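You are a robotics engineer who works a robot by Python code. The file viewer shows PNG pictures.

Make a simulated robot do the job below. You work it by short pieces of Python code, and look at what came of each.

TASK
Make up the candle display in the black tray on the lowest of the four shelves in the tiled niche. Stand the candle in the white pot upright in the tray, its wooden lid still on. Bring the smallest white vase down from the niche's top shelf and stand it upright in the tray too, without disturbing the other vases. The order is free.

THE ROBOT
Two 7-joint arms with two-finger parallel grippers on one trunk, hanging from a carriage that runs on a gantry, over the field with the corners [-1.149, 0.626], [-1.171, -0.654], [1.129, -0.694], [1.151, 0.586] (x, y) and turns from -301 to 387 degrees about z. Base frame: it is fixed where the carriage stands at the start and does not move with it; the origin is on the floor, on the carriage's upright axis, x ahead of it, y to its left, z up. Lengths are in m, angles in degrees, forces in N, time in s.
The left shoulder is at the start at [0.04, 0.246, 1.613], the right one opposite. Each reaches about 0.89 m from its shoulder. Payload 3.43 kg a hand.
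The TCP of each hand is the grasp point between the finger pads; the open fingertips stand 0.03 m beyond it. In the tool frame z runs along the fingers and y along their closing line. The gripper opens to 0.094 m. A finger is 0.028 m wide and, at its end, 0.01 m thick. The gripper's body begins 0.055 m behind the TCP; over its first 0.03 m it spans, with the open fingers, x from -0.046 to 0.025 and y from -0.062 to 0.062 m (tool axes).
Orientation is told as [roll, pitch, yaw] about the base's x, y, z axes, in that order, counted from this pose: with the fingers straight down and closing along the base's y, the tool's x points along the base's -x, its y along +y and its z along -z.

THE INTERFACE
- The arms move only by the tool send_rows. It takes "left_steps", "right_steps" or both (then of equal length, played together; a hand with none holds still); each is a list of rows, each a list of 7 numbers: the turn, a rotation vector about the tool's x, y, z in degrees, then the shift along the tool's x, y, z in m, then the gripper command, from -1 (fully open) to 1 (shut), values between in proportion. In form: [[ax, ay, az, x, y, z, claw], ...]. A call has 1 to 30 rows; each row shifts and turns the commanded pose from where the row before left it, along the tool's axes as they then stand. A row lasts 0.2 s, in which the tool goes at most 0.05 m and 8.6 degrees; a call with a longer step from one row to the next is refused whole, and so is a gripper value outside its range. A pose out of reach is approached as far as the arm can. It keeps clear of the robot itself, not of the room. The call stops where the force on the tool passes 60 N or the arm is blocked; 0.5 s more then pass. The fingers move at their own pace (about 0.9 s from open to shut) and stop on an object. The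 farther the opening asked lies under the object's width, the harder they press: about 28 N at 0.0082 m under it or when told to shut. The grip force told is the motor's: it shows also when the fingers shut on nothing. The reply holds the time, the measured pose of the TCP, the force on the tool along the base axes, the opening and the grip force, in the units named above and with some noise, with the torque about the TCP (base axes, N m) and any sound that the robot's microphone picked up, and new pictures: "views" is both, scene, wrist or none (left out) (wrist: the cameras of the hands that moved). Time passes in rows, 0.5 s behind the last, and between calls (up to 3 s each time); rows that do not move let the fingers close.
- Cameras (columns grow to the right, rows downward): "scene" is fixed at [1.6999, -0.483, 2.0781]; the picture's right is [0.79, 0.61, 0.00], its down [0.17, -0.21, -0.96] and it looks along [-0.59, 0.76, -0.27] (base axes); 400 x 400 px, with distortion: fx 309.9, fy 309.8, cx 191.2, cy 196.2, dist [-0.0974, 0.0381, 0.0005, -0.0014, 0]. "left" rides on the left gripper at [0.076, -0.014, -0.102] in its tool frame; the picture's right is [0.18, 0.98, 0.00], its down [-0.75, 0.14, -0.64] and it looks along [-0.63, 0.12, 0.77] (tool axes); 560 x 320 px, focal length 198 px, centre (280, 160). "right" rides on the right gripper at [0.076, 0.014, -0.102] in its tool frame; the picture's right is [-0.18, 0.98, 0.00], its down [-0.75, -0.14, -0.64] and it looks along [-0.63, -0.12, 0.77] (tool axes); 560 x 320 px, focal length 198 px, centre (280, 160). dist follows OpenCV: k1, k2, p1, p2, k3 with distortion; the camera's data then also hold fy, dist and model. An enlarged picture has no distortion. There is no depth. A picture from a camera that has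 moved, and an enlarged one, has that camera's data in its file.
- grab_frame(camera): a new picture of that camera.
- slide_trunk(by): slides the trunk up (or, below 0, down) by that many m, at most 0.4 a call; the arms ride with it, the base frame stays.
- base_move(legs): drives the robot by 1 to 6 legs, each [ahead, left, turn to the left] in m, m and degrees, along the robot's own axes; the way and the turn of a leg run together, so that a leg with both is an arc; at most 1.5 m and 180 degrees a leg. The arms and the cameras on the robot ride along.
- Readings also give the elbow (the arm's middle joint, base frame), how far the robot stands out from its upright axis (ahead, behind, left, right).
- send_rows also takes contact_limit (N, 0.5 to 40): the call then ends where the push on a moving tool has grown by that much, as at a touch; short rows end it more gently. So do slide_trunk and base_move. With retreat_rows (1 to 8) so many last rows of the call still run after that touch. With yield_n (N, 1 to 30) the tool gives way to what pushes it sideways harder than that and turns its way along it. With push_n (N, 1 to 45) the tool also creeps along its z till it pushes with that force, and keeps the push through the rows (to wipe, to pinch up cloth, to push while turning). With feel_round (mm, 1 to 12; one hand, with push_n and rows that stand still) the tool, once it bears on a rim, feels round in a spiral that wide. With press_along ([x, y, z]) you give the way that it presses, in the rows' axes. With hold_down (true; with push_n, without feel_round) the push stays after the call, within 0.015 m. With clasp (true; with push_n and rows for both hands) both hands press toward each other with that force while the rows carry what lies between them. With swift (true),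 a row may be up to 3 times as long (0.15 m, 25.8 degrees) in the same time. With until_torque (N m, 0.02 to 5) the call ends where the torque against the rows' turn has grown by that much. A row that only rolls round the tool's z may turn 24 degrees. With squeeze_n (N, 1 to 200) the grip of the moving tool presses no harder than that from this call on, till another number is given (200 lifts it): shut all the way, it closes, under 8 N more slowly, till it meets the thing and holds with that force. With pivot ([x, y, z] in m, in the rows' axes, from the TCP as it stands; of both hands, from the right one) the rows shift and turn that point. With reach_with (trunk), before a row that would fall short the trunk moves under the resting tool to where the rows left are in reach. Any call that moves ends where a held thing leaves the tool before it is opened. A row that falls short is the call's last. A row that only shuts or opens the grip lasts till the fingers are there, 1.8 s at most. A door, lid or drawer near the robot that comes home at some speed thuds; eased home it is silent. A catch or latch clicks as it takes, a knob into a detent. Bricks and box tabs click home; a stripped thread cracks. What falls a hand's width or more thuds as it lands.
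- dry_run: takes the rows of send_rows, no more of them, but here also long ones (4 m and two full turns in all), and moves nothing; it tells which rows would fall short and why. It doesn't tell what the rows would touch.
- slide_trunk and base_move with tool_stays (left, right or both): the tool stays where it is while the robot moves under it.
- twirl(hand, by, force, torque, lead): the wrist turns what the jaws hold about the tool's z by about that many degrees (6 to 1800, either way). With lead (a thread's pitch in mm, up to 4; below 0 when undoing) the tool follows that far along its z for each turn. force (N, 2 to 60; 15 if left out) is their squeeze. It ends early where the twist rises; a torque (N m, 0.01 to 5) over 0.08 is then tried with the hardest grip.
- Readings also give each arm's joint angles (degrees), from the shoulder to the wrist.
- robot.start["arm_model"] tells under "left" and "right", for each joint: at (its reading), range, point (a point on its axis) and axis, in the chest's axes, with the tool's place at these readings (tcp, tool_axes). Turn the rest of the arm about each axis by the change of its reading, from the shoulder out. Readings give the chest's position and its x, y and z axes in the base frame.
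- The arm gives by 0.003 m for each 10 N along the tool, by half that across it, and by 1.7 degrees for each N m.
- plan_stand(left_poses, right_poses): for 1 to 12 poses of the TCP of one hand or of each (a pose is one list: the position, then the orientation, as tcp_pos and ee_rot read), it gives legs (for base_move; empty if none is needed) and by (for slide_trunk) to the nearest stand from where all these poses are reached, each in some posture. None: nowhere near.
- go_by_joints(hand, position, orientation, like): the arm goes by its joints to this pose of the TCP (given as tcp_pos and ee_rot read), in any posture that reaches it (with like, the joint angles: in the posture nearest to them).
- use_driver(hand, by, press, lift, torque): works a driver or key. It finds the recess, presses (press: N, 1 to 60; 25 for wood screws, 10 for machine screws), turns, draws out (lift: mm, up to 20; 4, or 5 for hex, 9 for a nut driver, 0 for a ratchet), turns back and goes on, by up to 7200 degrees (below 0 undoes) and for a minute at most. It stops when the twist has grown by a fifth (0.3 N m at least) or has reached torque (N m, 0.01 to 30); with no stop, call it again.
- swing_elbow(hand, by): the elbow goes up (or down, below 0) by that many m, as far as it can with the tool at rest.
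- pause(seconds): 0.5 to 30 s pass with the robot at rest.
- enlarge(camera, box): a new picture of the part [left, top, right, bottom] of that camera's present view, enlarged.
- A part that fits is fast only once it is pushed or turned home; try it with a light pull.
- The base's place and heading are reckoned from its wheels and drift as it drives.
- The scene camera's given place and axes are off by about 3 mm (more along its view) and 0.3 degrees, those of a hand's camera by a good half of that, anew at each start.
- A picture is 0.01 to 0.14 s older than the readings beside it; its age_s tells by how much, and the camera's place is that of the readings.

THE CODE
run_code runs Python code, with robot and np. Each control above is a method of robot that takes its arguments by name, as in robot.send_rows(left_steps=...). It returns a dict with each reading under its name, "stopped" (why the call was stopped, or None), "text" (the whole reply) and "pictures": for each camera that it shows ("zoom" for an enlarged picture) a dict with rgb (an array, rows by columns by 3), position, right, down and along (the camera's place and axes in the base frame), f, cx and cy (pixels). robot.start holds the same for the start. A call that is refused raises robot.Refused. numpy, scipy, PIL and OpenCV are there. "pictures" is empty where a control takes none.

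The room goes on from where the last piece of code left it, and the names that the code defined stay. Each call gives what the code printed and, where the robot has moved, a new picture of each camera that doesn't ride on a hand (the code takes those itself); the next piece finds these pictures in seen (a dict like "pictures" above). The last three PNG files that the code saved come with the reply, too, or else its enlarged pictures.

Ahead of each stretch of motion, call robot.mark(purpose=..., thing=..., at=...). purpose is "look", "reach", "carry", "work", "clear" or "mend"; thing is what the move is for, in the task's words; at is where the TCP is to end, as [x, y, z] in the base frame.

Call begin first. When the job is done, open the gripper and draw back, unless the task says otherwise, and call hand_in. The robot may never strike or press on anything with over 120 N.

Request:
begin()

```text
The code runs in /workdir/runs/start0.
clock: 0.0
left_tcp_pos: [0.3134, 0.3391, 1.2053]
left_ee_rot: [0.0, 0.0, 0.0]
left_contact_force: [0.0, 0.0, -0.3]
left_ft_torque: [-0.04, -0.05, 0.02]
left_gripper_width: 0.0943
left_grasp_force: 0.0
left_joint angles: [40.0, 71.4, -61.9, 124.2, -81.2, -23.0, 137.2]
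left_elbow: [0.1386, 0.5585, 1.5206]
right_tcp_pos: [0.5345, 0.0015, 1.2311]
right_ee_rot: [0.0, 0.0, -0.1]
right_contact_force: [-0.3, -0.8, -0.1]
right_ft_torque: [0.01, -0.03, 0.02]
right_gripper_width: 0.0943
right_grasp_force: 0.0
right_joint angles: [29.4, -11.4, -28.9, 76.9, 15.7, -108.5, 15.5]
right_elbow: [0.2229, -0.1622, 1.3397]
trunk travel left (down, up): [-0.766, 0.015]
robot x, y, heading: [0.0003, 0.0019, 0.1]
stands out: [0.582, 0.094, 0.635, 0.314]
chest position: [-0.0005, 0.0008, 1.6129]
chest axes: [[1.0, 0.0, 0.0], [0.0, 1.0, 0.0], [0.0, 0.0, 1.0]]
at 0 s; pictures: scene
```

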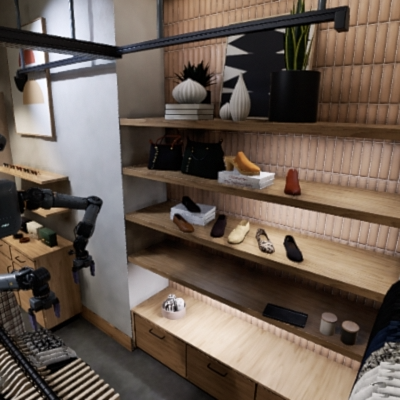

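```python
from PIL import Image
import json
print(robot.start.keys())
for k,v in robot.start.items():
    if k not in('pictures','text'): print(k,v)
p=robot.start['pictures']['scene']
print({k:v for k,v in p.items() if k!='rgb'})
def save(p,name,s=1):
    im=Image.fromarray(p['rgb'])
    if s!=1: im=im.resize((int(im.width*s),int(im.height*s)),Image.LANCZOS)
    im.save(name)
r=robot.enlarge(camera='scene',box=[0,0,400,400]); print(r['pictures'].keys()); z0=r['pictures']['zoom']; print(z0['rgb'].shape,{k:v for k,v in z0.items() if k!='rgb'})
save(z0,'a.png')
z1=robot.enlarge(camera='scene',box=[160,50,270,140])['pictures']['zoom'];save(z1,'b.png')
z2=robot.enlarge(camera='scene',box=[255,275,375,365])['pictures']['zoom'];save(z2,'c.png')
```

```text
dict_keys(['stopped', 'text', 'clock', 'left_tcp_pos', 'left_ee_rot', 'left_contact_force', 'left_ft_torque', 'left_gripper_width', 'left_grasp_force', 'left_joint angles', 'left_elbow', 'right_tcp_pos', 'right_ee_rot', 'right_contact_force', 'right_ft_torque', 'right_gripper_width', 'right_grasp_force', 'right_joint angles', 'right_elbow', 'trunk travel left (down, up)', 'robot x, y, heading', 'stands out', 'chest position', 'chest axes', 'pictures', 'arm_model'])
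stopped None
clock 0.0
left_tcp_pos [0.3134, 0.3391, 1.2053]
left_ee_rot [0.0, 0.0, 0.0]
left_contact_force [0.0, 0.0, -0.3]
left_ft_torque [-0.04, -0.05, 0.02]
left_gripper_width 0.0943
left_grasp_force 0.0
left_joint angles [40.0, 71.4, -61.9, 124.2, -81.2, -23.0, 137.2]
left_elbow [0.1386, 0.5585, 1.5206]
right_tcp_pos [0.5345, 0.0015, 1.2311]
right_ee_rot [0.0, 0.0, -0.1]
right_contact_force [-0.3, -0.8, -0.1]
right_ft_torque [0.01, -0.03, 0.02]
right_gripper_width 0.0943
right_grasp_force 0.0
right_joint angles [29.4, -11.4, -28.9, 76.9, 15.7, -108.5, 15.5]
right_elbow [0.2229, -0.1622, 1.3397]
trunk travel left (down, up) [-0.766, 0.015]
robot x, y, heading [0.0003, 0.0019, 0.1]
stands out [0.582, 0.094, 0.635, 0.314]
chest position [-0.0005, 0.0008, 1.6129]
chest axes [[1.0, 0.0, 0.0], [0.0, 1.0, 0.0], [0.0, 0.0, 1.0]]
arm_model {'left': {'at': [40.03, 71.38, -61.88, 124.16, -81.17, -23.04, 137.15], 'range': [[-66.0, 170.0], [-23.0, 147.0], [-147.0, 147.0], [2.0, 144.0], [-84.0, 84.0], [-115.0, 115.0], [-172.0, 172.0]], 'point': [[0.04, 0.1732, 0.0], [0.04, 0.2462, 0.0], [0.0609, 0.3425, -0.0248], [0.1377, 0.5584, -0.0933], [0.3365, 0.3615, -0.1456], [0.3141, 0.3407, -0.2175], [0.3141, 0.3407, -0.2725]], 'axis': [[0.0, -1.0, 0.0], [0.7657, 0.0, 0.6432], [-0.2053, -0.9477, 0.2444], [-0.388, -0.1504, -0.9093], [-0.6744, -0.626, 0.3914], [-0.6803, 0.733, 0.0002], [0.0001, -0.0002, 1.0]], 'slides': [False, False, False, False, False, False, False], 'tcp': [0.3141, 0.3407, -0.4075], 'tool_axes': [[-1.0, -0.0003, 0.0001], [-0.0003, 1.0, 0.0002], [-0.0001, 0.0002, -1.0]]}, 'right': {'at': [29.37, -11.39, -28.87, 76.9, 15.74, -108.51, 15.53], 'range': [[-66.0, 170.0], [-23.0, 147.0], [-147.0, 147.0], [2.0, 144.0], [-84.0, 84.0], [-115.0, 115.0], [-172.0, 172.0]], 'point':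 [[0.04, -0.1732, 0.0], [0.04, -0.2462, 0.0], [0.0889, -0.2261, -0.0868], [0.2253, -0.1645, -0.2734], [0.4632, -0.0186, -0.2165], [0.5346, 0.0012, -0.1917], [0.5346, 0.0012, -0.2467]], 'axis': [[0.0, -1.0, 0.0], [-0.8715, 0.0, -0.4905], [0.4808, 0.1975, -0.8543], [0.5056, -0.8585, 0.0861], [0.3059, 0.0851, -0.9482], [0.2678, -0.9635, 0.0], [0.0, 0.0, -1.0]], 'slides': [False, False, False, False, False, False, False], 'tcp': [0.5346, 0.0012, -0.3817], 'tool_axes': [[-1.0, 0.0, 0.0], [0.0, 1.0, 0.0], [0.0, 0.0, -1.0]]}}
{'position': array([ 1.6999, -0.483 ,  2.0781]), 'right': array([0.7901, 0.6129, 0.    ]), 'down': array([ 0.1662, -0.2143, -0.9625]), 'along': array([-0.59  ,  0.7605, -0.2712]), 'f': 309.9, 'cx': 191.2, 'cy': 196.2, 'fy': 309.8, 'dist': array([-0.0974,  0.0381,  0.0005, -0.0014,  0.    ]), 'model': 'radial', 'age_s': 0.038}
dict_keys(['zoom'])
(400, 400, 3) {'position': array([ 1.6999, -0.483 ,  2.0781]), 'right': array([0.7901, 0.6129, 0.    ]), 'down': array([ 0.1662, -0.2143, -0.9625]), 'along': array([-0.59  ,  0.7605, -0.2712]), 'f': 290.9, 'cx': 190.1, 'cy': 196.4, 'age_s': 0.038}
at 0 s; pictures: a.png, b.png, c.png
```

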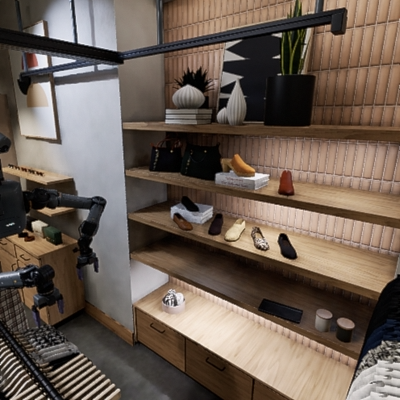

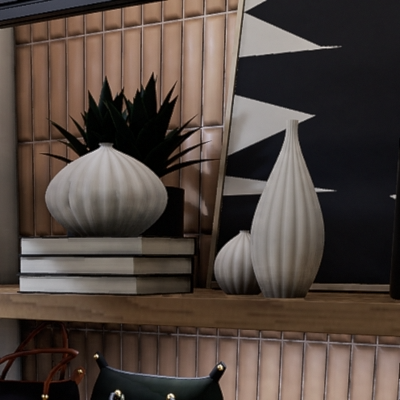

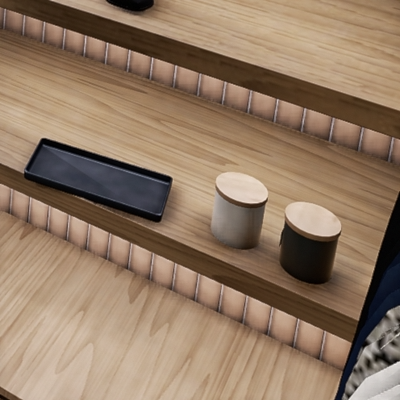

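```python
L0=robot.grab_frame(camera='left')['pictures']['left'];R0=robot.grab_frame(camera='right')['pictures']['right']
save(L0,'a.png',2);save(R0,'b.png',2)
for q in (L0,R0): print({k:v for k,v in q.items() if k!='rgb'})
# mosaic
tiles=[]
def zoom(cam,box): return robot.enlarge(camera=cam,box=box)['pictures']['zoom']
zs=[zoom('scene',b) for b in ([100,0,300,200],[200,0,400,200],[100,200,300,400],[200,200,400,400])]
Image.fromarray(np.vstack([np.hstack([zs[0]['rgb'],zs[1]['rgb']]),np.hstack([zs[2]['rgb'],zs[3]['rgb']])])).resize((1600,1600),Image.LANCZOS).save('c.png')
for q in zs: print({k:v for k,v in q.items() if k!='rgb'})
```

```text
{'position': array([0.2379, 0.3262, 1.3083]), 'right': array([-0.184 ,  0.983 ,  0.0013]), 'down': array([0.7543, 0.1404, 0.6414]), 'along': array([ 0.6302,  0.1189, -0.7672]), 'f': 198.3, 'cx': 280.0, 'cy': 160.0, 'age_s': 0.035}
{'position': array([0.4581, 0.0159, 1.3346]), 'right': array([ 1.833e-01,  9.830e-01, -8.000e-04]), 'down': array([ 0.7545, -0.1401,  0.6412]), 'along': array([ 0.6303, -0.118 , -0.7674]), 'f': 198.3, 'cx': 280.0, 'cy': 160.0, 'age_s': 0.024}
{'position': array([ 1.6999, -0.483 ,  2.0781]), 'right': array([0.7901, 0.6129, 0.    ]), 'down': array([ 0.1662, -0.2143, -0.9625]), 'along': array([-0.59  ,  0.7605, -0.2712]), 'f': 591.9, 'cx': 181.4, 'cy': 392.6, 'age_s': 0.038}
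{'position': array([ 1.6999, -0.483 ,  2.0781]), 'right': array([0.7901, 0.6129, 0.    ]), 'down': array([ 0.1662, -0.2143, -0.9625]), 'along': array([-0.59  ,  0.7605, -0.2712]), 'f': 579.0, 'cx': -16.6, 'cy': 391.8, 'age_s': 0.038}
{'position': array([ 1.6999, -0.483 ,  2.0781]), 'right': array([0.7901, 0.6129, 0.    ]), 'down': array([ 0.1662, -0.2143, -0.9625]), 'along': array([-0.59  ,  0.7605, -0.2712]), 'f': 591.0, 'cx': 181.4, 'cy': -7.4, 'age_s': 0.038}
{'position': array([ 1.6999, -0.483 ,  2.0781]), 'right': array([0.7901, 0.6129, 0.    ]), 'down': array([ 0.1662, -0.2143, -0.9625]), 'along': array([-0.59  ,  0.7605, -0.2712]), 'f': 579.3, 'cx': -16.6, 'cy': -6.4, 'age_s': 0.038}
at 0 s; pictures: a.png, b.png, c.png
```

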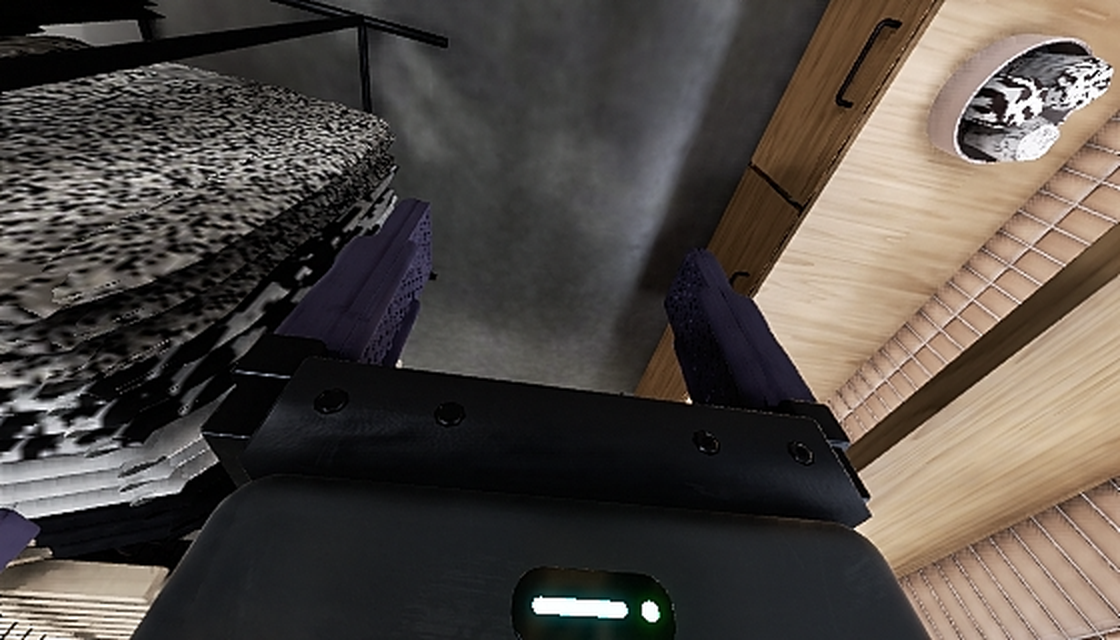

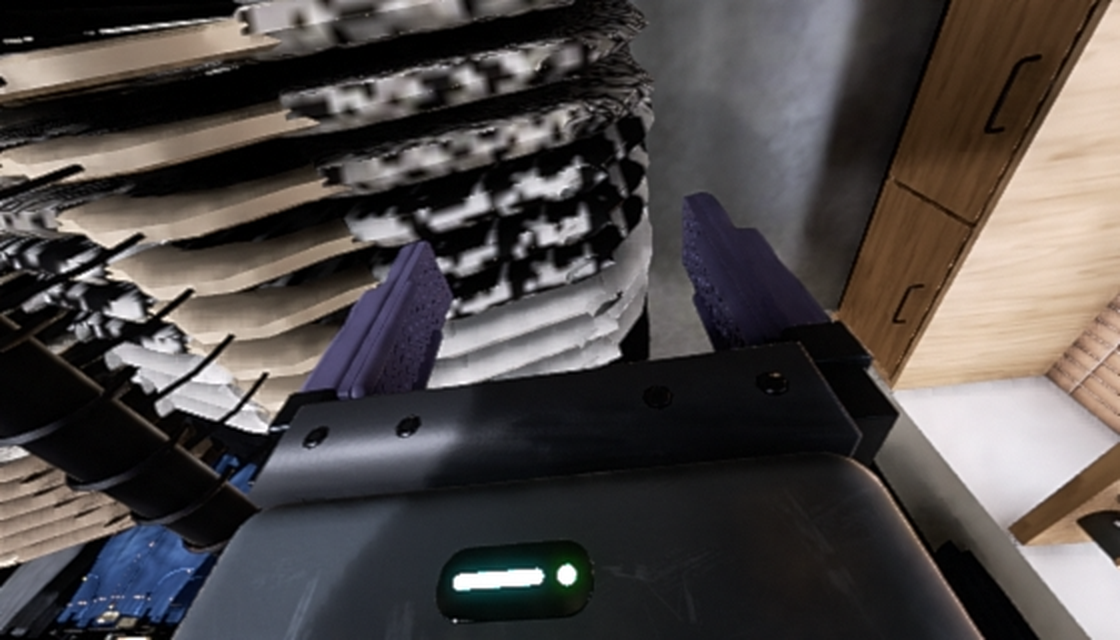

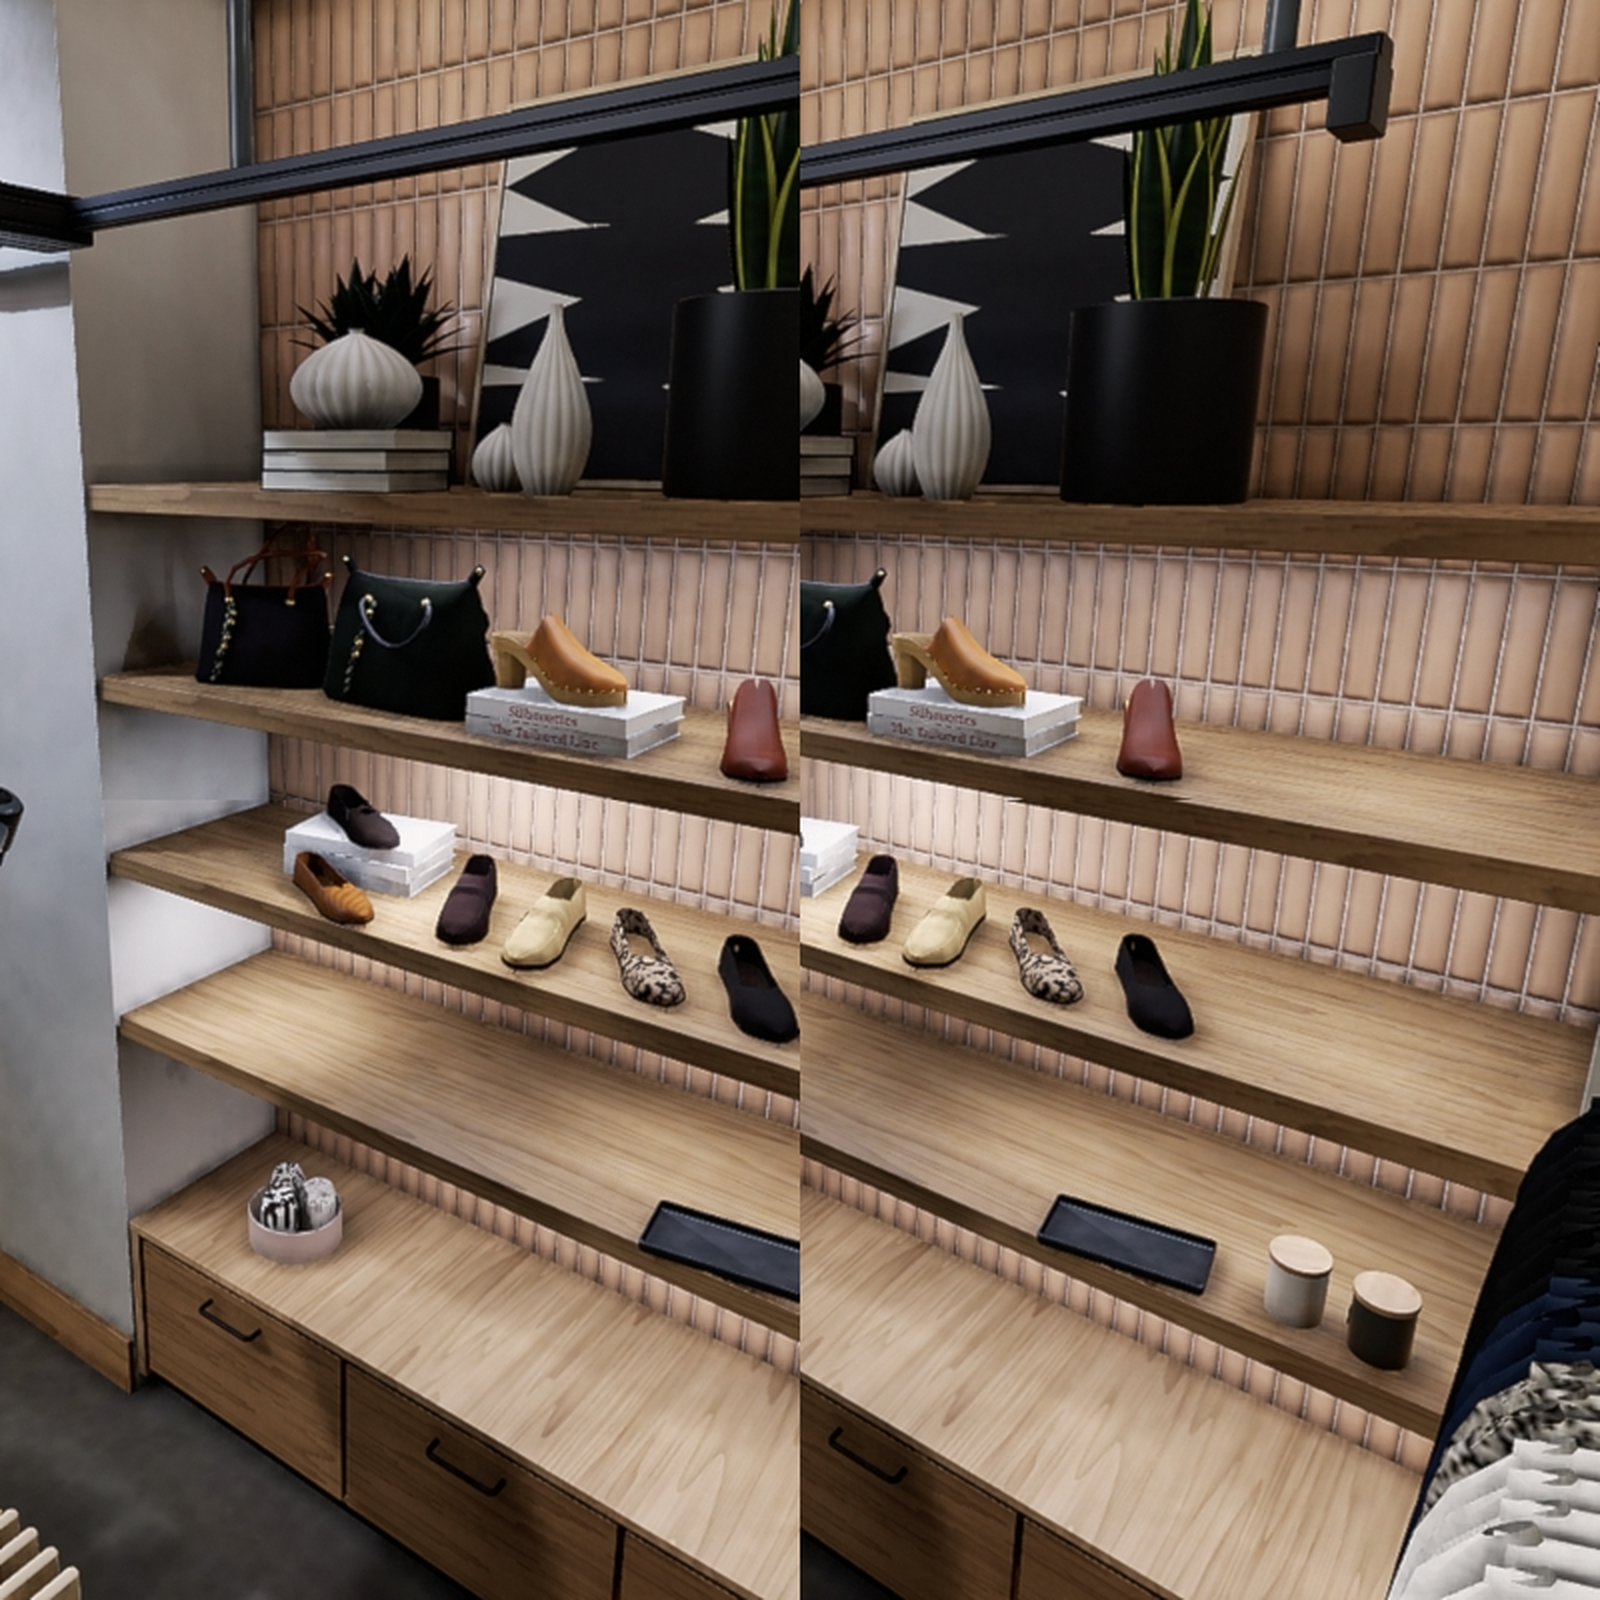

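```python
np.set_printoptions(precision=4,suppress=True)
def ray(p,u,v):
    d=np.array(p['along'])+np.array(p['right'])*(u-p['cx'])/p['f']+np.array(p['down'])*(v-p['cy'])/p['f']
    return np.array(p['position']),d/np.linalg.norm(d)
def proj(p,X):
    d=np.array(X)-p['position']; z=d@p['along']
    return np.array([p['cx']+p['f']*(d@p['right'])/z,p['cy']+p['f']*(d@p['down'])/z])
def mos(x,y):
    i=(1 if x>=800 else 0)+(2 if y>=800 else 0)
    return ray(zs[i],(x%800)/2,(y%800)/2)
def hit(r,n,c):
    o,d=r;n=np.array(n,float);return o+d*(c-o@n)/(d@n)
def tri(rs):
    A=np.zeros((3,3));b=np.zeros(3)
    for o,d in rs:
        M=np.eye(3)-np.outer(d,d);A+=M;b+=M@o
    X=np.linalg.solve(A,b)
    return X,[float(np.linalg.norm(np.cross(X-o,d))) for o,d in rs]
Z=[0,0,1]
print('floor corner',hit(mos(133,1392),Z,0),hit(mos(2,1303),Z,0))
# drawer gap top
print('gap top',tri([mos(346,1360),ray(L0,803/2,208/2),ray(R0,976/2,224/2)]))
print('gap bot',tri([mos(344,1500),ray(L0,750/2,165/2),ray(R0,893/2,181/2)]))
print('cab corner',tri([mos(133,1222),ray(R0,893/2,389/2)]))
print('cab back corner',tri([mos(276,1131),ray(R0,1047/2,375/2)]))
print('shelf corner under',tri([mos(121,1034),ray(R0,1009/2,528/2)]))
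```

```text
floor corner [-0.0876  0.9597  0.    ] [-0.5747  0.9553  0.    ]
gap top (array([0.6771, 0.7119, 0.7034]), [0.052031986290105595, 0.24743251887599071, 0.21454105426862569])
gap bot (array([0.69  , 0.7094, 0.4676]), [0.05365522915238618, 0.25343129612327064, 0.21418984884673303])
cab corner (array([0.7449, 0.2686, 1.163 ]), [0.05146898321766091, 0.05146898321766131])
cab back corner (array([0.796 , 0.4564, 1.163 ]), [0.09193464491606464, 0.09193464491606441])
shelf corner under (array([0.7177, 0.277 , 1.3302]), [0.10849505064491827, 0.1084950506449179])
at 0 s; pictures: none, as the robot has not moved
```

```python
print('gap top',tri([mos(346,1360),ray(L0,803/2,208/2)]))
print('gap bot',tri([mos(344,1500),ray(L0,750/2,165/2)]))
print('gap2 top',tri([mos(621,1528),ray(R0,976/2,224/2)]))
for Y in (0.94,0.96,0.98):
    print('Y',Y)
    n=[0,1,0]
    for name,pts in dict(cab=[(133,1222),(620,1520),(800,1385),(1150,1590)],s1=[(121,1018),(640,1252),(1040,1252),(1440,1412)],s2=[(110,855),(798,1066),(1520,1172)],s3=[(102,680),(798,800),(1598,878)],s4=[(90,486),(798,506),(1598,519)]).items():
        print(name,[hit(mos(*q),n,Y) for q in pts])
```

```text
gap top (array([0.527 , 0.9745, 0.4109]), [0.002265477330312491, 0.002265477330312409])
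gap bot (array([0.5325, 0.963 , 0.0943]), [0.0014957808354113464, 0.0014957808354114596])
gap2 top (array([1.1021, 0.9684, 0.4051]), [0.0004731757661044763, 0.00047317576610411206])
Y 0.94
cab [array([-0.027 ,  0.94  ,  0.4912]), array([1.1111, 0.94  , 0.4514]), array([0.6732, 0.94  , 0.4412]), array([1.327 , 0.94  , 0.4396])]
s1 [array([-0.0255,  0.94  ,  0.9722]), array([1.1112, 0.94  , 0.9473]), array([1.1144, 0.94  , 0.9361]), array([1.6412, 0.94  , 0.9548])]
s2 [array([-0.0286,  0.94  ,  1.3212]), array([1.3049, 0.94  , 1.3176]), array([1.6722, 0.94  , 1.3051])]
s3 [array([-0.0197,  0.94  ,  1.6682]), array([1.2702, 0.94  , 1.6683]), array([1.6877, 0.94  , 1.6613])]
s4 [array([-0.0203,  0.94  ,  2.0191]), array([1.2348, 0.94  , 2.0174]), array([1.6306, 0.94  , 2.0197])]
Y 0.96
cab [array([-0.0512,  0.96  ,  0.4689]), array([1.1028, 0.96  , 0.4285]), array([0.6588, 0.96  , 0.4182]), array([1.3217, 0.96  , 0.4165])]
s1 [array([-0.0497,  0.96  ,  0.9567]), array([1.1029, 0.96  , 0.9314]), array([1.1061, 0.96  , 0.92  ]), array([1.6404, 0.96  , 0.939 ])]
s2 [array([-0.0529,  0.96  ,  1.3106]), array([1.2993, 0.96  , 1.3069]), array([1.6718, 0.96  , 1.2943])]
s3 [array([-0.0438,  0.96  ,  1.6624]), array([1.2641, 0.96  , 1.6625]), array([1.6875, 0.96  , 1.6554])]
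s4 [array([-0.0445,  0.96  ,  2.0182]), array([1.2283, 0.96  , 2.0166]), array([1.6296, 0.96  , 2.0189])]
Y 0.98
cab [array([-0.0755,  0.98  ,  0.4466]), array([1.0945, 0.98  , 0.4056]), array([0.6443, 0.98  , 0.3952]), array([1.3165, 0.98  , 0.3935])]
s1 [array([-0.074 ,  0.98  ,  0.9412]), array([1.0947, 0.98  , 0.9155]), array([1.0979, 0.98  , 0.904 ]), array([1.6396, 0.98  , 0.9232])]
s2 [array([-0.0772,  0.98  ,  1.3   ]), array([1.2938, 0.98  , 1.2962]), array([1.6714, 0.98  , 1.2834])]
s3 [array([-0.068 ,  0.98  ,  1.6567]), array([1.2581, 0.98  , 1.6567]), array([1.6874, 0.98  , 1.6496])]
s4 [array([-0.0687,  0.98  ,  2.0174]), array([1.2217, 0.98  , 2.0157]), array([1.6286, 0.98  , 2.0181])]
at 0 s; pictures: none, as the robot has not moved
```

```python
from PIL import ImageDraw
def grid(p,name,s=2.5,step=50):
    im=Image.fromarray(p['rgb']);W,H=im.size;im=im.resize((int(W*s),int(H*s)),Image.BICUBIC);d=ImageDraw.Draw(im)
    for u in range(0,W,step):
        d.line([(u*s,0),(u*s,10)],fill=(0,255,0));d.text((u*s+2,10),str(u),fill=(0,255,0))
    for v in range(0,H,step):
        d.line([(0,v*s),(10,v*s)],fill=(0,255,0));d.text((12,v*s),str(v),fill=(0,255,0))
    im.save(name)
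zv=zoom('scene',[195,66,262,133]);zt=zoom('scene',[252,283,319,350]);zc=zoom('scene',[305,295,372,362])
for q,n in((zv,'a'),(zt,'b'),(zc,'c')): grid(q,n+'.png')
```

```text
at 0 s; pictures: a.png, b.png, c.png
```

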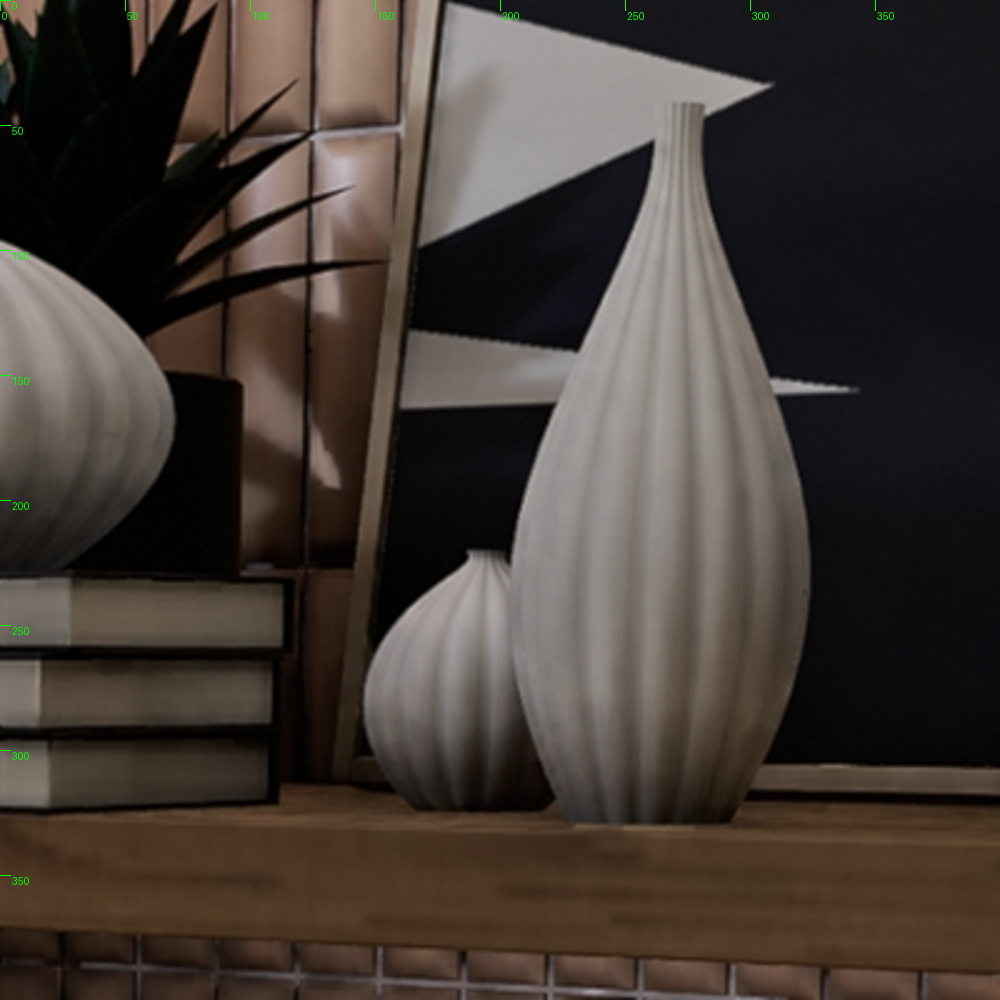

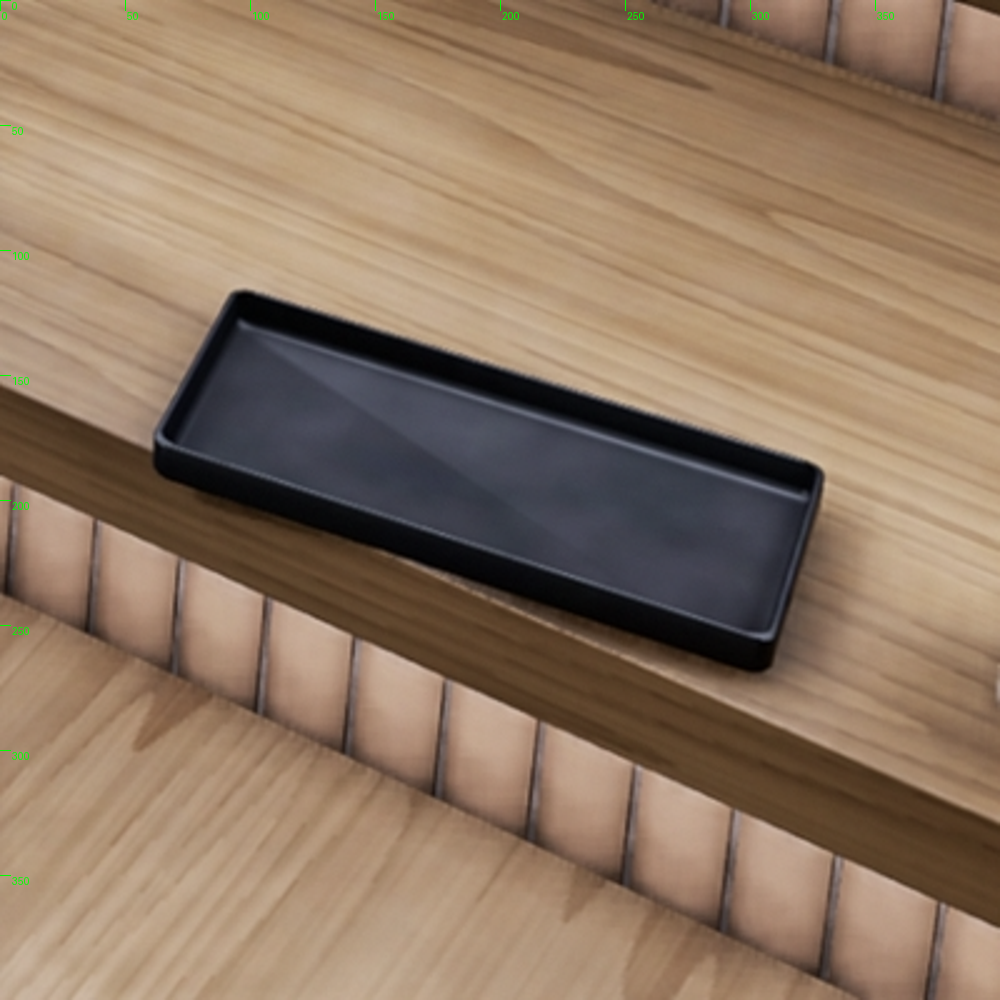

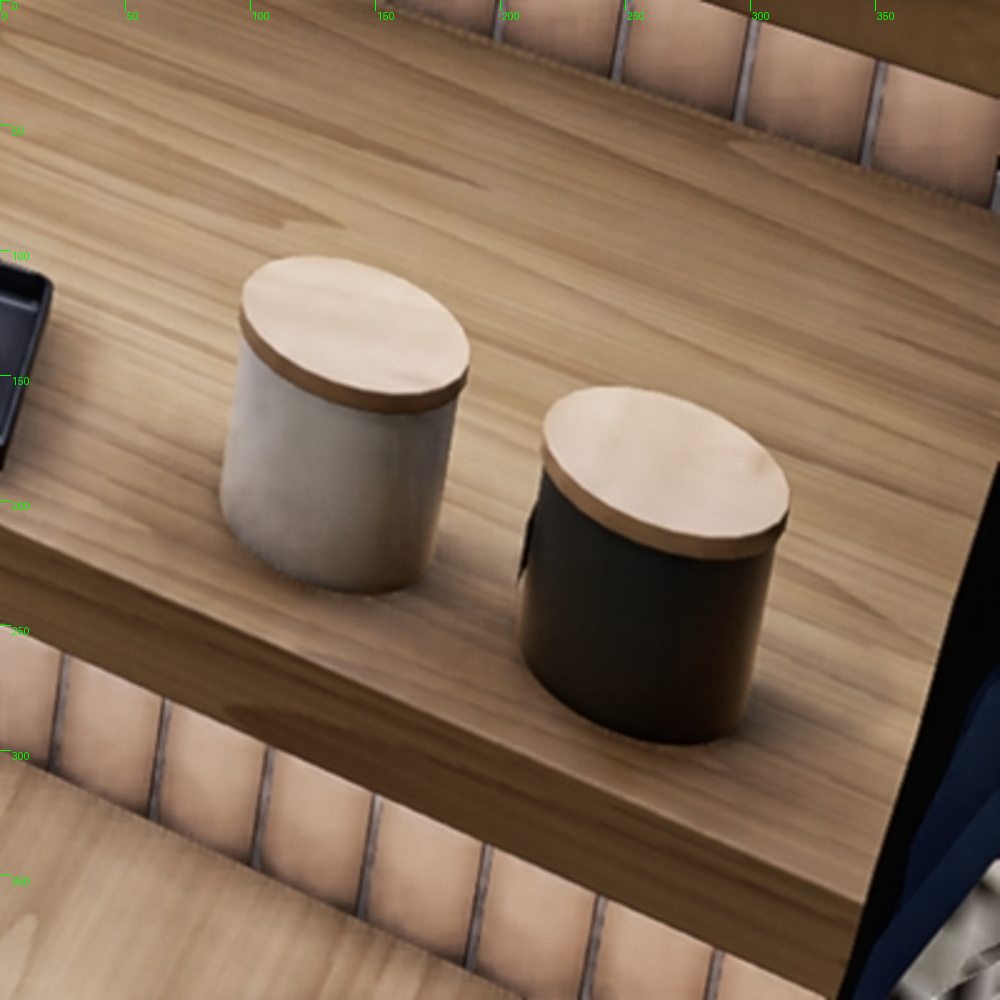

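```python
def g(p,x,y,s=2.5): return ray(p,x/s,y/s)
nW=np.array([0.0174,1,0])
for C in (0.987,1.01):
    print('C',C)
    e=[hit(g(zt,0,385),nW,C),hit(g(zt,1000,822),nW,C),hit(g(zc,0,525),nW,C),hit(g(zc,860,905),nW,C),hit(mos(121,1018),nW,C)]
    print('s1 edge',e, 'under',hit(g(zc,0,626),nW,C))
    h=np.mean([q[2] for q in e[:4]])
    print('back',hit(g(zc,620,85),Z,h),hit(mos(272,948),Z,h))
    print('tray bottom',hit(g(zt,157,474),Z,h),hit(g(zt,768,671),Z,h))
    print('tray rim',[hit(g(zt,*q),Z,h+0.02) for q in ((153,438),(236,288),(826,466),(775,641))])
    print('candle base front',hit(g(zc,335,591),Z,h),hit(g(zc,640,739),Z,h))
    for H in (0.09,0.1,0.11): print('lid',H,hit(g(zc,355,325),Z,h+H),hit(g(zc,241,305),Z,h+H),hit(g(zc,469,350),Z,h+H),hit(g(zc,666,463),Z,h+H))
    e=[hit(g(zv,0,815),nW,C),hit(g(zv,1000,845),nW,C),hit(g(zv,1000,972),nW,C)];print('top',e)
    h4=(e[0][2]+e[1][2])/2
    print('small',hit(g(zv,483,811),Z,h4),'tall',hit(g(zv,650,825),Z,h4),'book',hit(g(zv,50,811),Z,h4),hit(g(zv,278,804),Z,h4))
for Y in (1.02,1.06,1.1,1.15,1.2):
    a=hit(g(zv,483,808),[0,1,0],Y);t=hit(g(zv,487,550),[0,1,0],Y);o,d=g(zv,364,705)
    c=hit(g(zv,484,705),[0,1,0],Y);w=2*np.linalg.norm(np.cross(c-o,d))
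    print(Y,a,t[2]-a[2],c[2]-a[2],w, 'tall',hit(g(zv,652,823),[0,1,0],Y),hit(g(zv,680,103),[0,1,0],Y))
for Y in (0.6,0.7,0.8): print('rail',hit(mos(1390,36),[0,1,0],Y),hit(mos(1385,135),[0,1,0],Y),hit(mos(100,226),[0,1,0],Y))
```

```text
C 0.987
s1 edge [array([1.0267, 0.9691, 0.9374]), array([1.4307, 0.9621, 0.9383]), array([1.3472, 0.9636, 0.9377]), array([1.6422, 0.9584, 0.9368]), array([-0.0842,  0.9885,  0.9346])] under [1.3518 0.9635 0.8932]
back [1.4766 1.4219 0.9375] [-0.0735  1.4489  0.9375]
tray bottom [1.1039 0.9559 0.9375] [1.3381 0.9914 0.9375]
tray rim [array([1.1033, 0.9505, 0.9575]), array([1.0878, 1.0648, 0.9575]), array([1.324 , 1.0996, 0.9575]), array([1.3411, 0.9837, 0.9575])]
candle base front [1.4593 1.0058 0.9375] [1.5664 0.9946 0.9375]
lid 0.09 [1.4468 1.0425 1.0275] [1.409  1.028  1.0275] [1.4846 1.0537 1.0275] [1.5563 1.0309 1.0275]
lid 0.1 [1.4492 1.0279 1.0375] [1.4118 1.0136 1.0375] [1.4867 1.039  1.0375] [1.5577 1.0164 1.0375]
lid 0.11 [1.4516 1.0134 1.0475] [1.4146 0.9992 1.0475] [1.4887 1.0244 1.0475] [1.5591 1.002  1.0475]
top [array([0.5917, 0.9767, 2.0178]), array([1.0263, 0.9691, 2.0168]), array([1.0293, 0.9691, 1.9744])]
small [0.7111 1.1504 2.0173] tall [0.8453 1.0507 2.0173] book [0.5693 1.0404 2.0173] [0.5926 1.1751 2.0173]
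C 1.01
s1 edge [array([1.016 , 0.9923, 0.9191]), array([1.4264, 0.9852, 0.9201]), array([1.3416, 0.9867, 0.9195]), array([1.6413, 0.9814, 0.9186]), array([-0.1127,  1.012 ,  0.9163])] under [1.3462 0.9866 0.8743]
back [1.4731 1.4523 0.9193] [-0.1018  1.4797  0.9193]
tray bottom [1.0944 0.9789 0.9193] [1.3323 1.0149 0.9193]
tray rim [array([1.0936, 0.9738, 0.9393]), array([1.0779, 1.09  , 0.9393]), array([1.3179, 1.1253, 0.9393]), array([1.3353, 1.0075, 0.9393])]
candle base front [1.4554 1.0295 0.9193] [1.5642 1.0182 0.9193]
lid 0.09 [1.4424 1.0689 1.0093] [1.404  1.0542 1.0093] [1.4809 1.0803 1.0093] [1.5539 1.0571 1.0093]
lid 0.1 [1.4448 1.0544 1.0193] [1.4068 1.0398 1.0193] [1.483  1.0657 1.0193] [1.5552 1.0427 1.0193]
lid 0.11 [1.4472 1.0399 1.0293] [1.4095 1.0254 1.0293] [1.485  1.051  1.0293] [1.5566 1.0283 1.0293]
top [array([0.574 , 1.    , 2.0169]), array([1.0156, 0.9923, 2.0158]), array([1.0186, 0.9923, 1.9727])]
small [0.6953 1.1765 2.0163] tall [0.8316 1.0752 2.0163] book [0.5513 1.0648 2.0163] [0.5749 1.2016 2.0163]
1.02 [0.79   1.02   2.0233] 0.09410787528346098 0.037897338235149736 0.0906200520678641 tall [0.8632 1.02   2.0193] [0.8624 1.02   2.2689]
1.06 [0.7658 1.06   2.0218] 0.0966124095558083 0.0389059167643615 0.09303176336707537 tall [0.8409 1.06   2.0177] [0.8401 1.06   2.2739]
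1.1 [0.7416 1.1    2.0204] 0.0991169438281565 0.03991449529357416 0.09544347466628664 tall [0.8186 1.1    2.0161] [0.8178 1.1    2.279 ]
1.15 [0.7113 1.15   2.0185] 0.10224761166859109 0.041175218455089535 0.09845811379030113 tall [0.7908 1.15   2.0142] [0.79   1.15   2.2854]
1.2 [0.681  1.2    2.0167] 0.10537827950902523 0.04243594161660447 0.10147275291431494 tall [0.763  1.2    2.0122] [0.7621 1.2    2.2917]
rail [1.4601 0.6    2.3868] [1.4656 0.6    2.3183] [0.4404 0.6    2.3519]
rail [1.4379 0.7    2.4153] [1.444  0.7    2.3405] [0.3241 0.7    2.3772]
rail [1.4158 0.8    2.4438] [1.4223 0.8    2.3627] [0.2078 0.8    2.4025]
at 0 s; pictures: none, as the robot has not moved
```

```python
za=zoom('scene',[0,160,140,300]);zb=zoom('scene',[0,260,140,400]);zd=zoom('scene',[0,0,140,140])
for q,n in((za,'a'),(zb,'b'),(zd,'c')): grid(q,n+'.png')
```

```text
at 0 s; pictures: a.png, b.png, c.png
```

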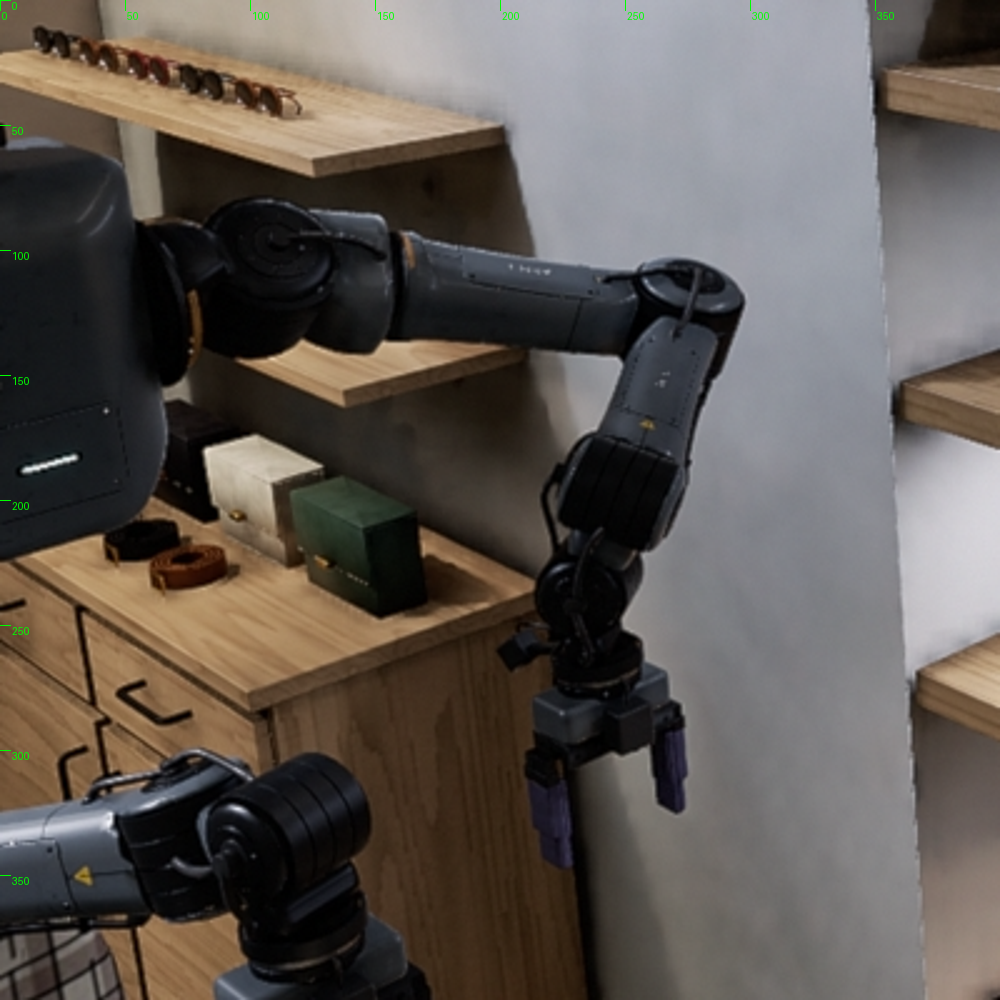

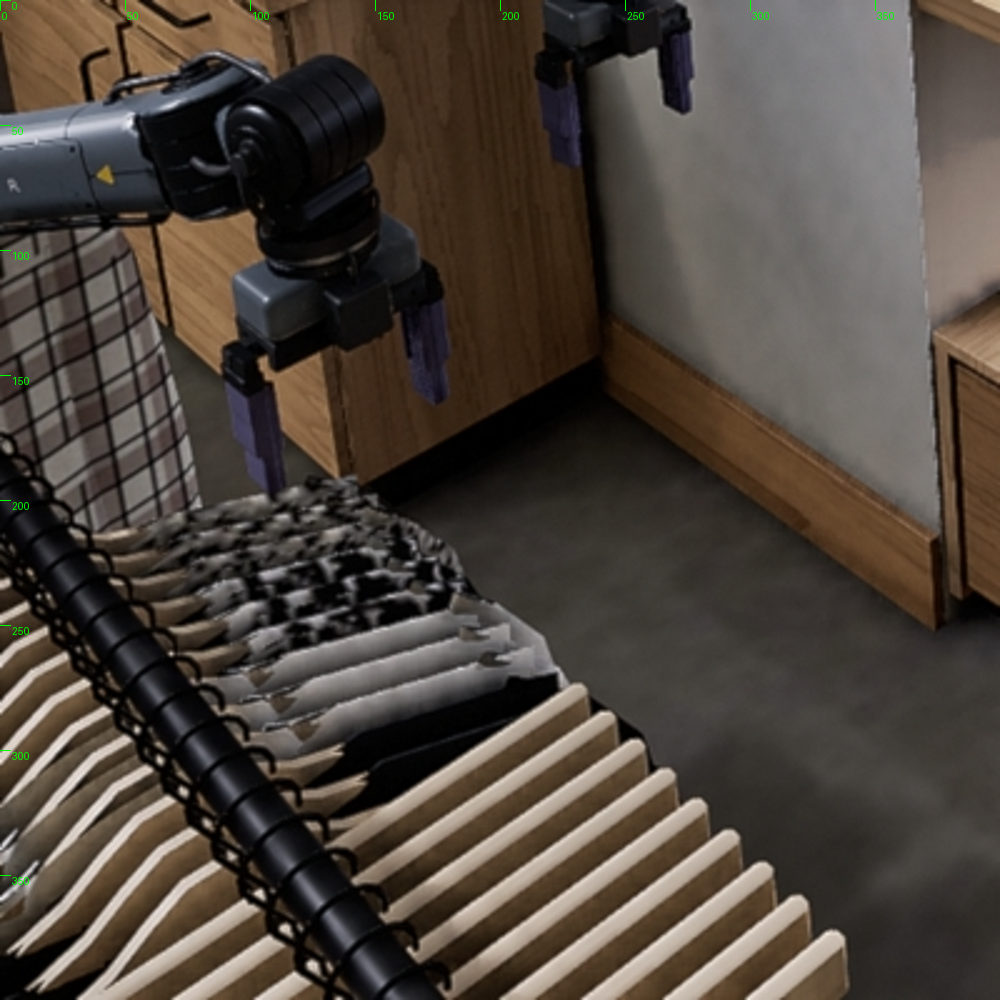

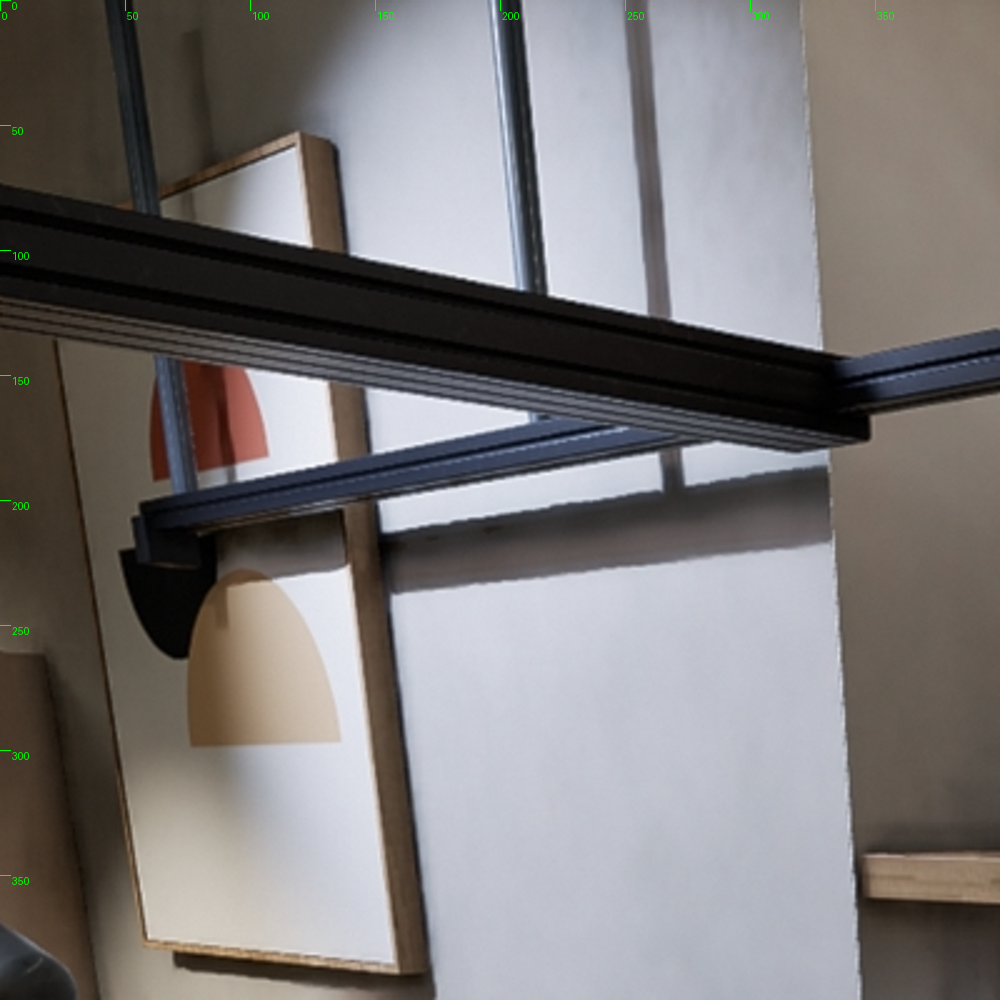

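```python
from scipy.spatial.transform import Rotation as Rot, Slerp
from scipy.optimize import least_squares
def plane(r1,r2):
    n=np.cross(r1[1],r2[1]);n/=np.linalg.norm(n);return n,n@r1[0]
n,c=plane(g(R0,0,360,2),g(R0,230,525,2))
print('rack rail',hit(g(zb,0,478),n,c),hit(g(zb,400,995),n,c))
print('white shirt tip',tri([g(zb,530,640),g(R0,630,290,2)]))
print('hanger tips',[hit(g(zb,*q),Z,1.15) for q in ((580,690),(835,935))])
print('beam end',hit(g(zd,835,445),[1,0,0],0.015))
print('right wall',hit(g(R0,893,389,2),Z,0.42),hit(g(R0,1047,375,2),Z,0.42))
print('shelf corner', hit(g(R0,1009,528,2),nW,0.987),hit(g(R0,1025,545,2),nW,0.987),hit(g(R0,893,389,2),nW,0.987))
print('tcp check',proj(zb,[0.5345,0.0015-0.052,1.2011])*2.5,proj(zb,[0.5345,0.0015+0.052,1.2011])*2.5,proj(zb,[0.3134,0.3391-.052,1.1753])*2.5,proj(zb,[0.3134,0.3391+.052,1.1753])*2.5)
AM=robot.start['arm_model']
def fk(h,q):
    m=AM[h];R=np.eye(3);t=np.zeros(3);pts=[]
    for i in range(7):
        p=np.array(m['point'][i]);a=np.array(m['axis'][i]);a=a/np.linalg.norm(a)
        pts.append(R@p+t)
        Ri=Rot.from_rotvec(a*np.radians(q[i]-m['at'][i])).as_matrix()
        t=t+R@(p-Ri@p);R=R@Ri
    return R@np.array(m['tcp'])+t, R@np.array(m['tool_axes']).T, np.array(pts)
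RD=np.diag([-1.,1,-1])
def rpy2R(e): return Rot.from_euler('xyz',e,degrees=True).as_matrix()@RD
def R2rpy(R): return Rot.from_matrix(R@RD).as_euler('xyz',degrees=True)
def Rz(a): return Rot.from_euler('z',a,degrees=True).as_matrix()
def toolR(az,pitch,roll=0):
    a,p=np.radians([az,pitch]);z=np.array([np.cos(a)*np.cos(p),np.sin(a)*np.cos(p),-np.sin(p)])
    x=np.array([np.cos(a)*np.sin(p),np.sin(a)*np.sin(p),np.cos(p)])
    return np.column_stack([x,np.cross(z,x),z])@Rz(roll)
def ik(h,P,R,q0,w=1e-4):
    rg=np.array(AM[h]['range']);q0=np.clip(q0,rg[:,0]+.1,rg[:,1]-.1)
    def f(q):
        p,Rr,_=fk(h,q);return np.r_[p-P,0.3*Rot.from_matrix(Rr@R.T).as_rotvec(),w*np.radians(q-q0)]
    s=least_squares(f,q0,bounds=(rg[:,0],rg[:,1]),max_nfev=80)
    return s.x,np.linalg.norm(s.fun[:6])
def explore(h,P,R,ch,hd,N=25):
    rg=np.array(AM[h]['range']);rs=np.random.RandomState(0);out=[]
    for i in range(N):
        q,e=ik(h,Rz(-hd)@(np.array(P)-ch),Rz(-hd)@R,rs.uniform(rg[:,0],rg[:,1]))
        if e<1e-3: out.append((q,Rz(hd)@fk(h,q)[2][3]+ch))
    for q,el in sorted(out,key=lambda t:t[1][2]): print(np.round(q),np.round(el,3),round(np.min(np.minimum(q-rg[:,0],rg[:,1]-q))))
print('vase');explore('left',[0.72,1.15,2.08],toolR(89,5),np.array([0.9,0.55,1.62]),89)
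```

```text
rack rail [ 0.468  -0.1655  1.2486] [ 0.9719 -0.1943  1.2614]
white shirt tip (array([0.6473, 0.0398, 1.0816]), [0.0035788388161909026, 0.0035788388161909343])
hanger tips [array([0.7757, 0.0044, 1.15  ]), array([ 1.0132, -0.0056,  1.15  ])]
beam end [0.015  0.9047 2.4017]
right wall [1.7335 0.9674 0.42  ] [1.7503 1.4557 0.42  ]
shelf corner [1.7181 0.9571 0.8933] [1.713  0.9572 0.9359] [1.7196 0.9571 0.4299]
tcp check [266.1554 486.3556] [427.5953 398.0899] [562.2532 163.8502] [673.302  110.4885]
vase
[106.  -3.  -9.  71.  17. -92. 172.] [0.681 0.911 1.742] 0
[106.  -3.  -9.  70.  21. -92. 169.] [0.683 0.91  1.743] 3
[ 109.   -1.    0.   67.  -41.  -91. -139.] [0.663 0.905 1.758] 22
[ 109.   -1.    0.   67.  -42.  -91. -138.] [0.663 0.905 1.759] 22
[ 113.    2.   -1.   60.  -63.  -87. -117.] [0.647 0.893 1.783] 21
[115. -11.  -6.  57.  70. -83. 120.] [0.726 0.882 1.787] 12
[118. -15.   4.  53.  77. -75. 109.] [0.748 0.867 1.801] 7
[122. -21.  19.  52.  80. -61.  98.] [0.772 0.846 1.816] 2
[124. -23.  25.  52.  80. -57.  95.] [0.779 0.839 1.821] 0
[132.  18. -47.  52. -79. -46. -76.] [0.577 0.828 1.855] 5
[134.  19. -54.  53. -78. -41. -73.] [0.571 0.818 1.862] 6
[135.  19. -55.  53. -78. -40. -73.] [0.571 0.817 1.863] 6
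[142.  22. -73.  55. -74. -26. -65.] [0.561 0.79  1.882] 10
[ 154.   22. -100.   59.  -65.   -8.  -53.] [0.56  0.745 1.91 ] 16
at 0 s; pictures: none, as the robot has not moved
```

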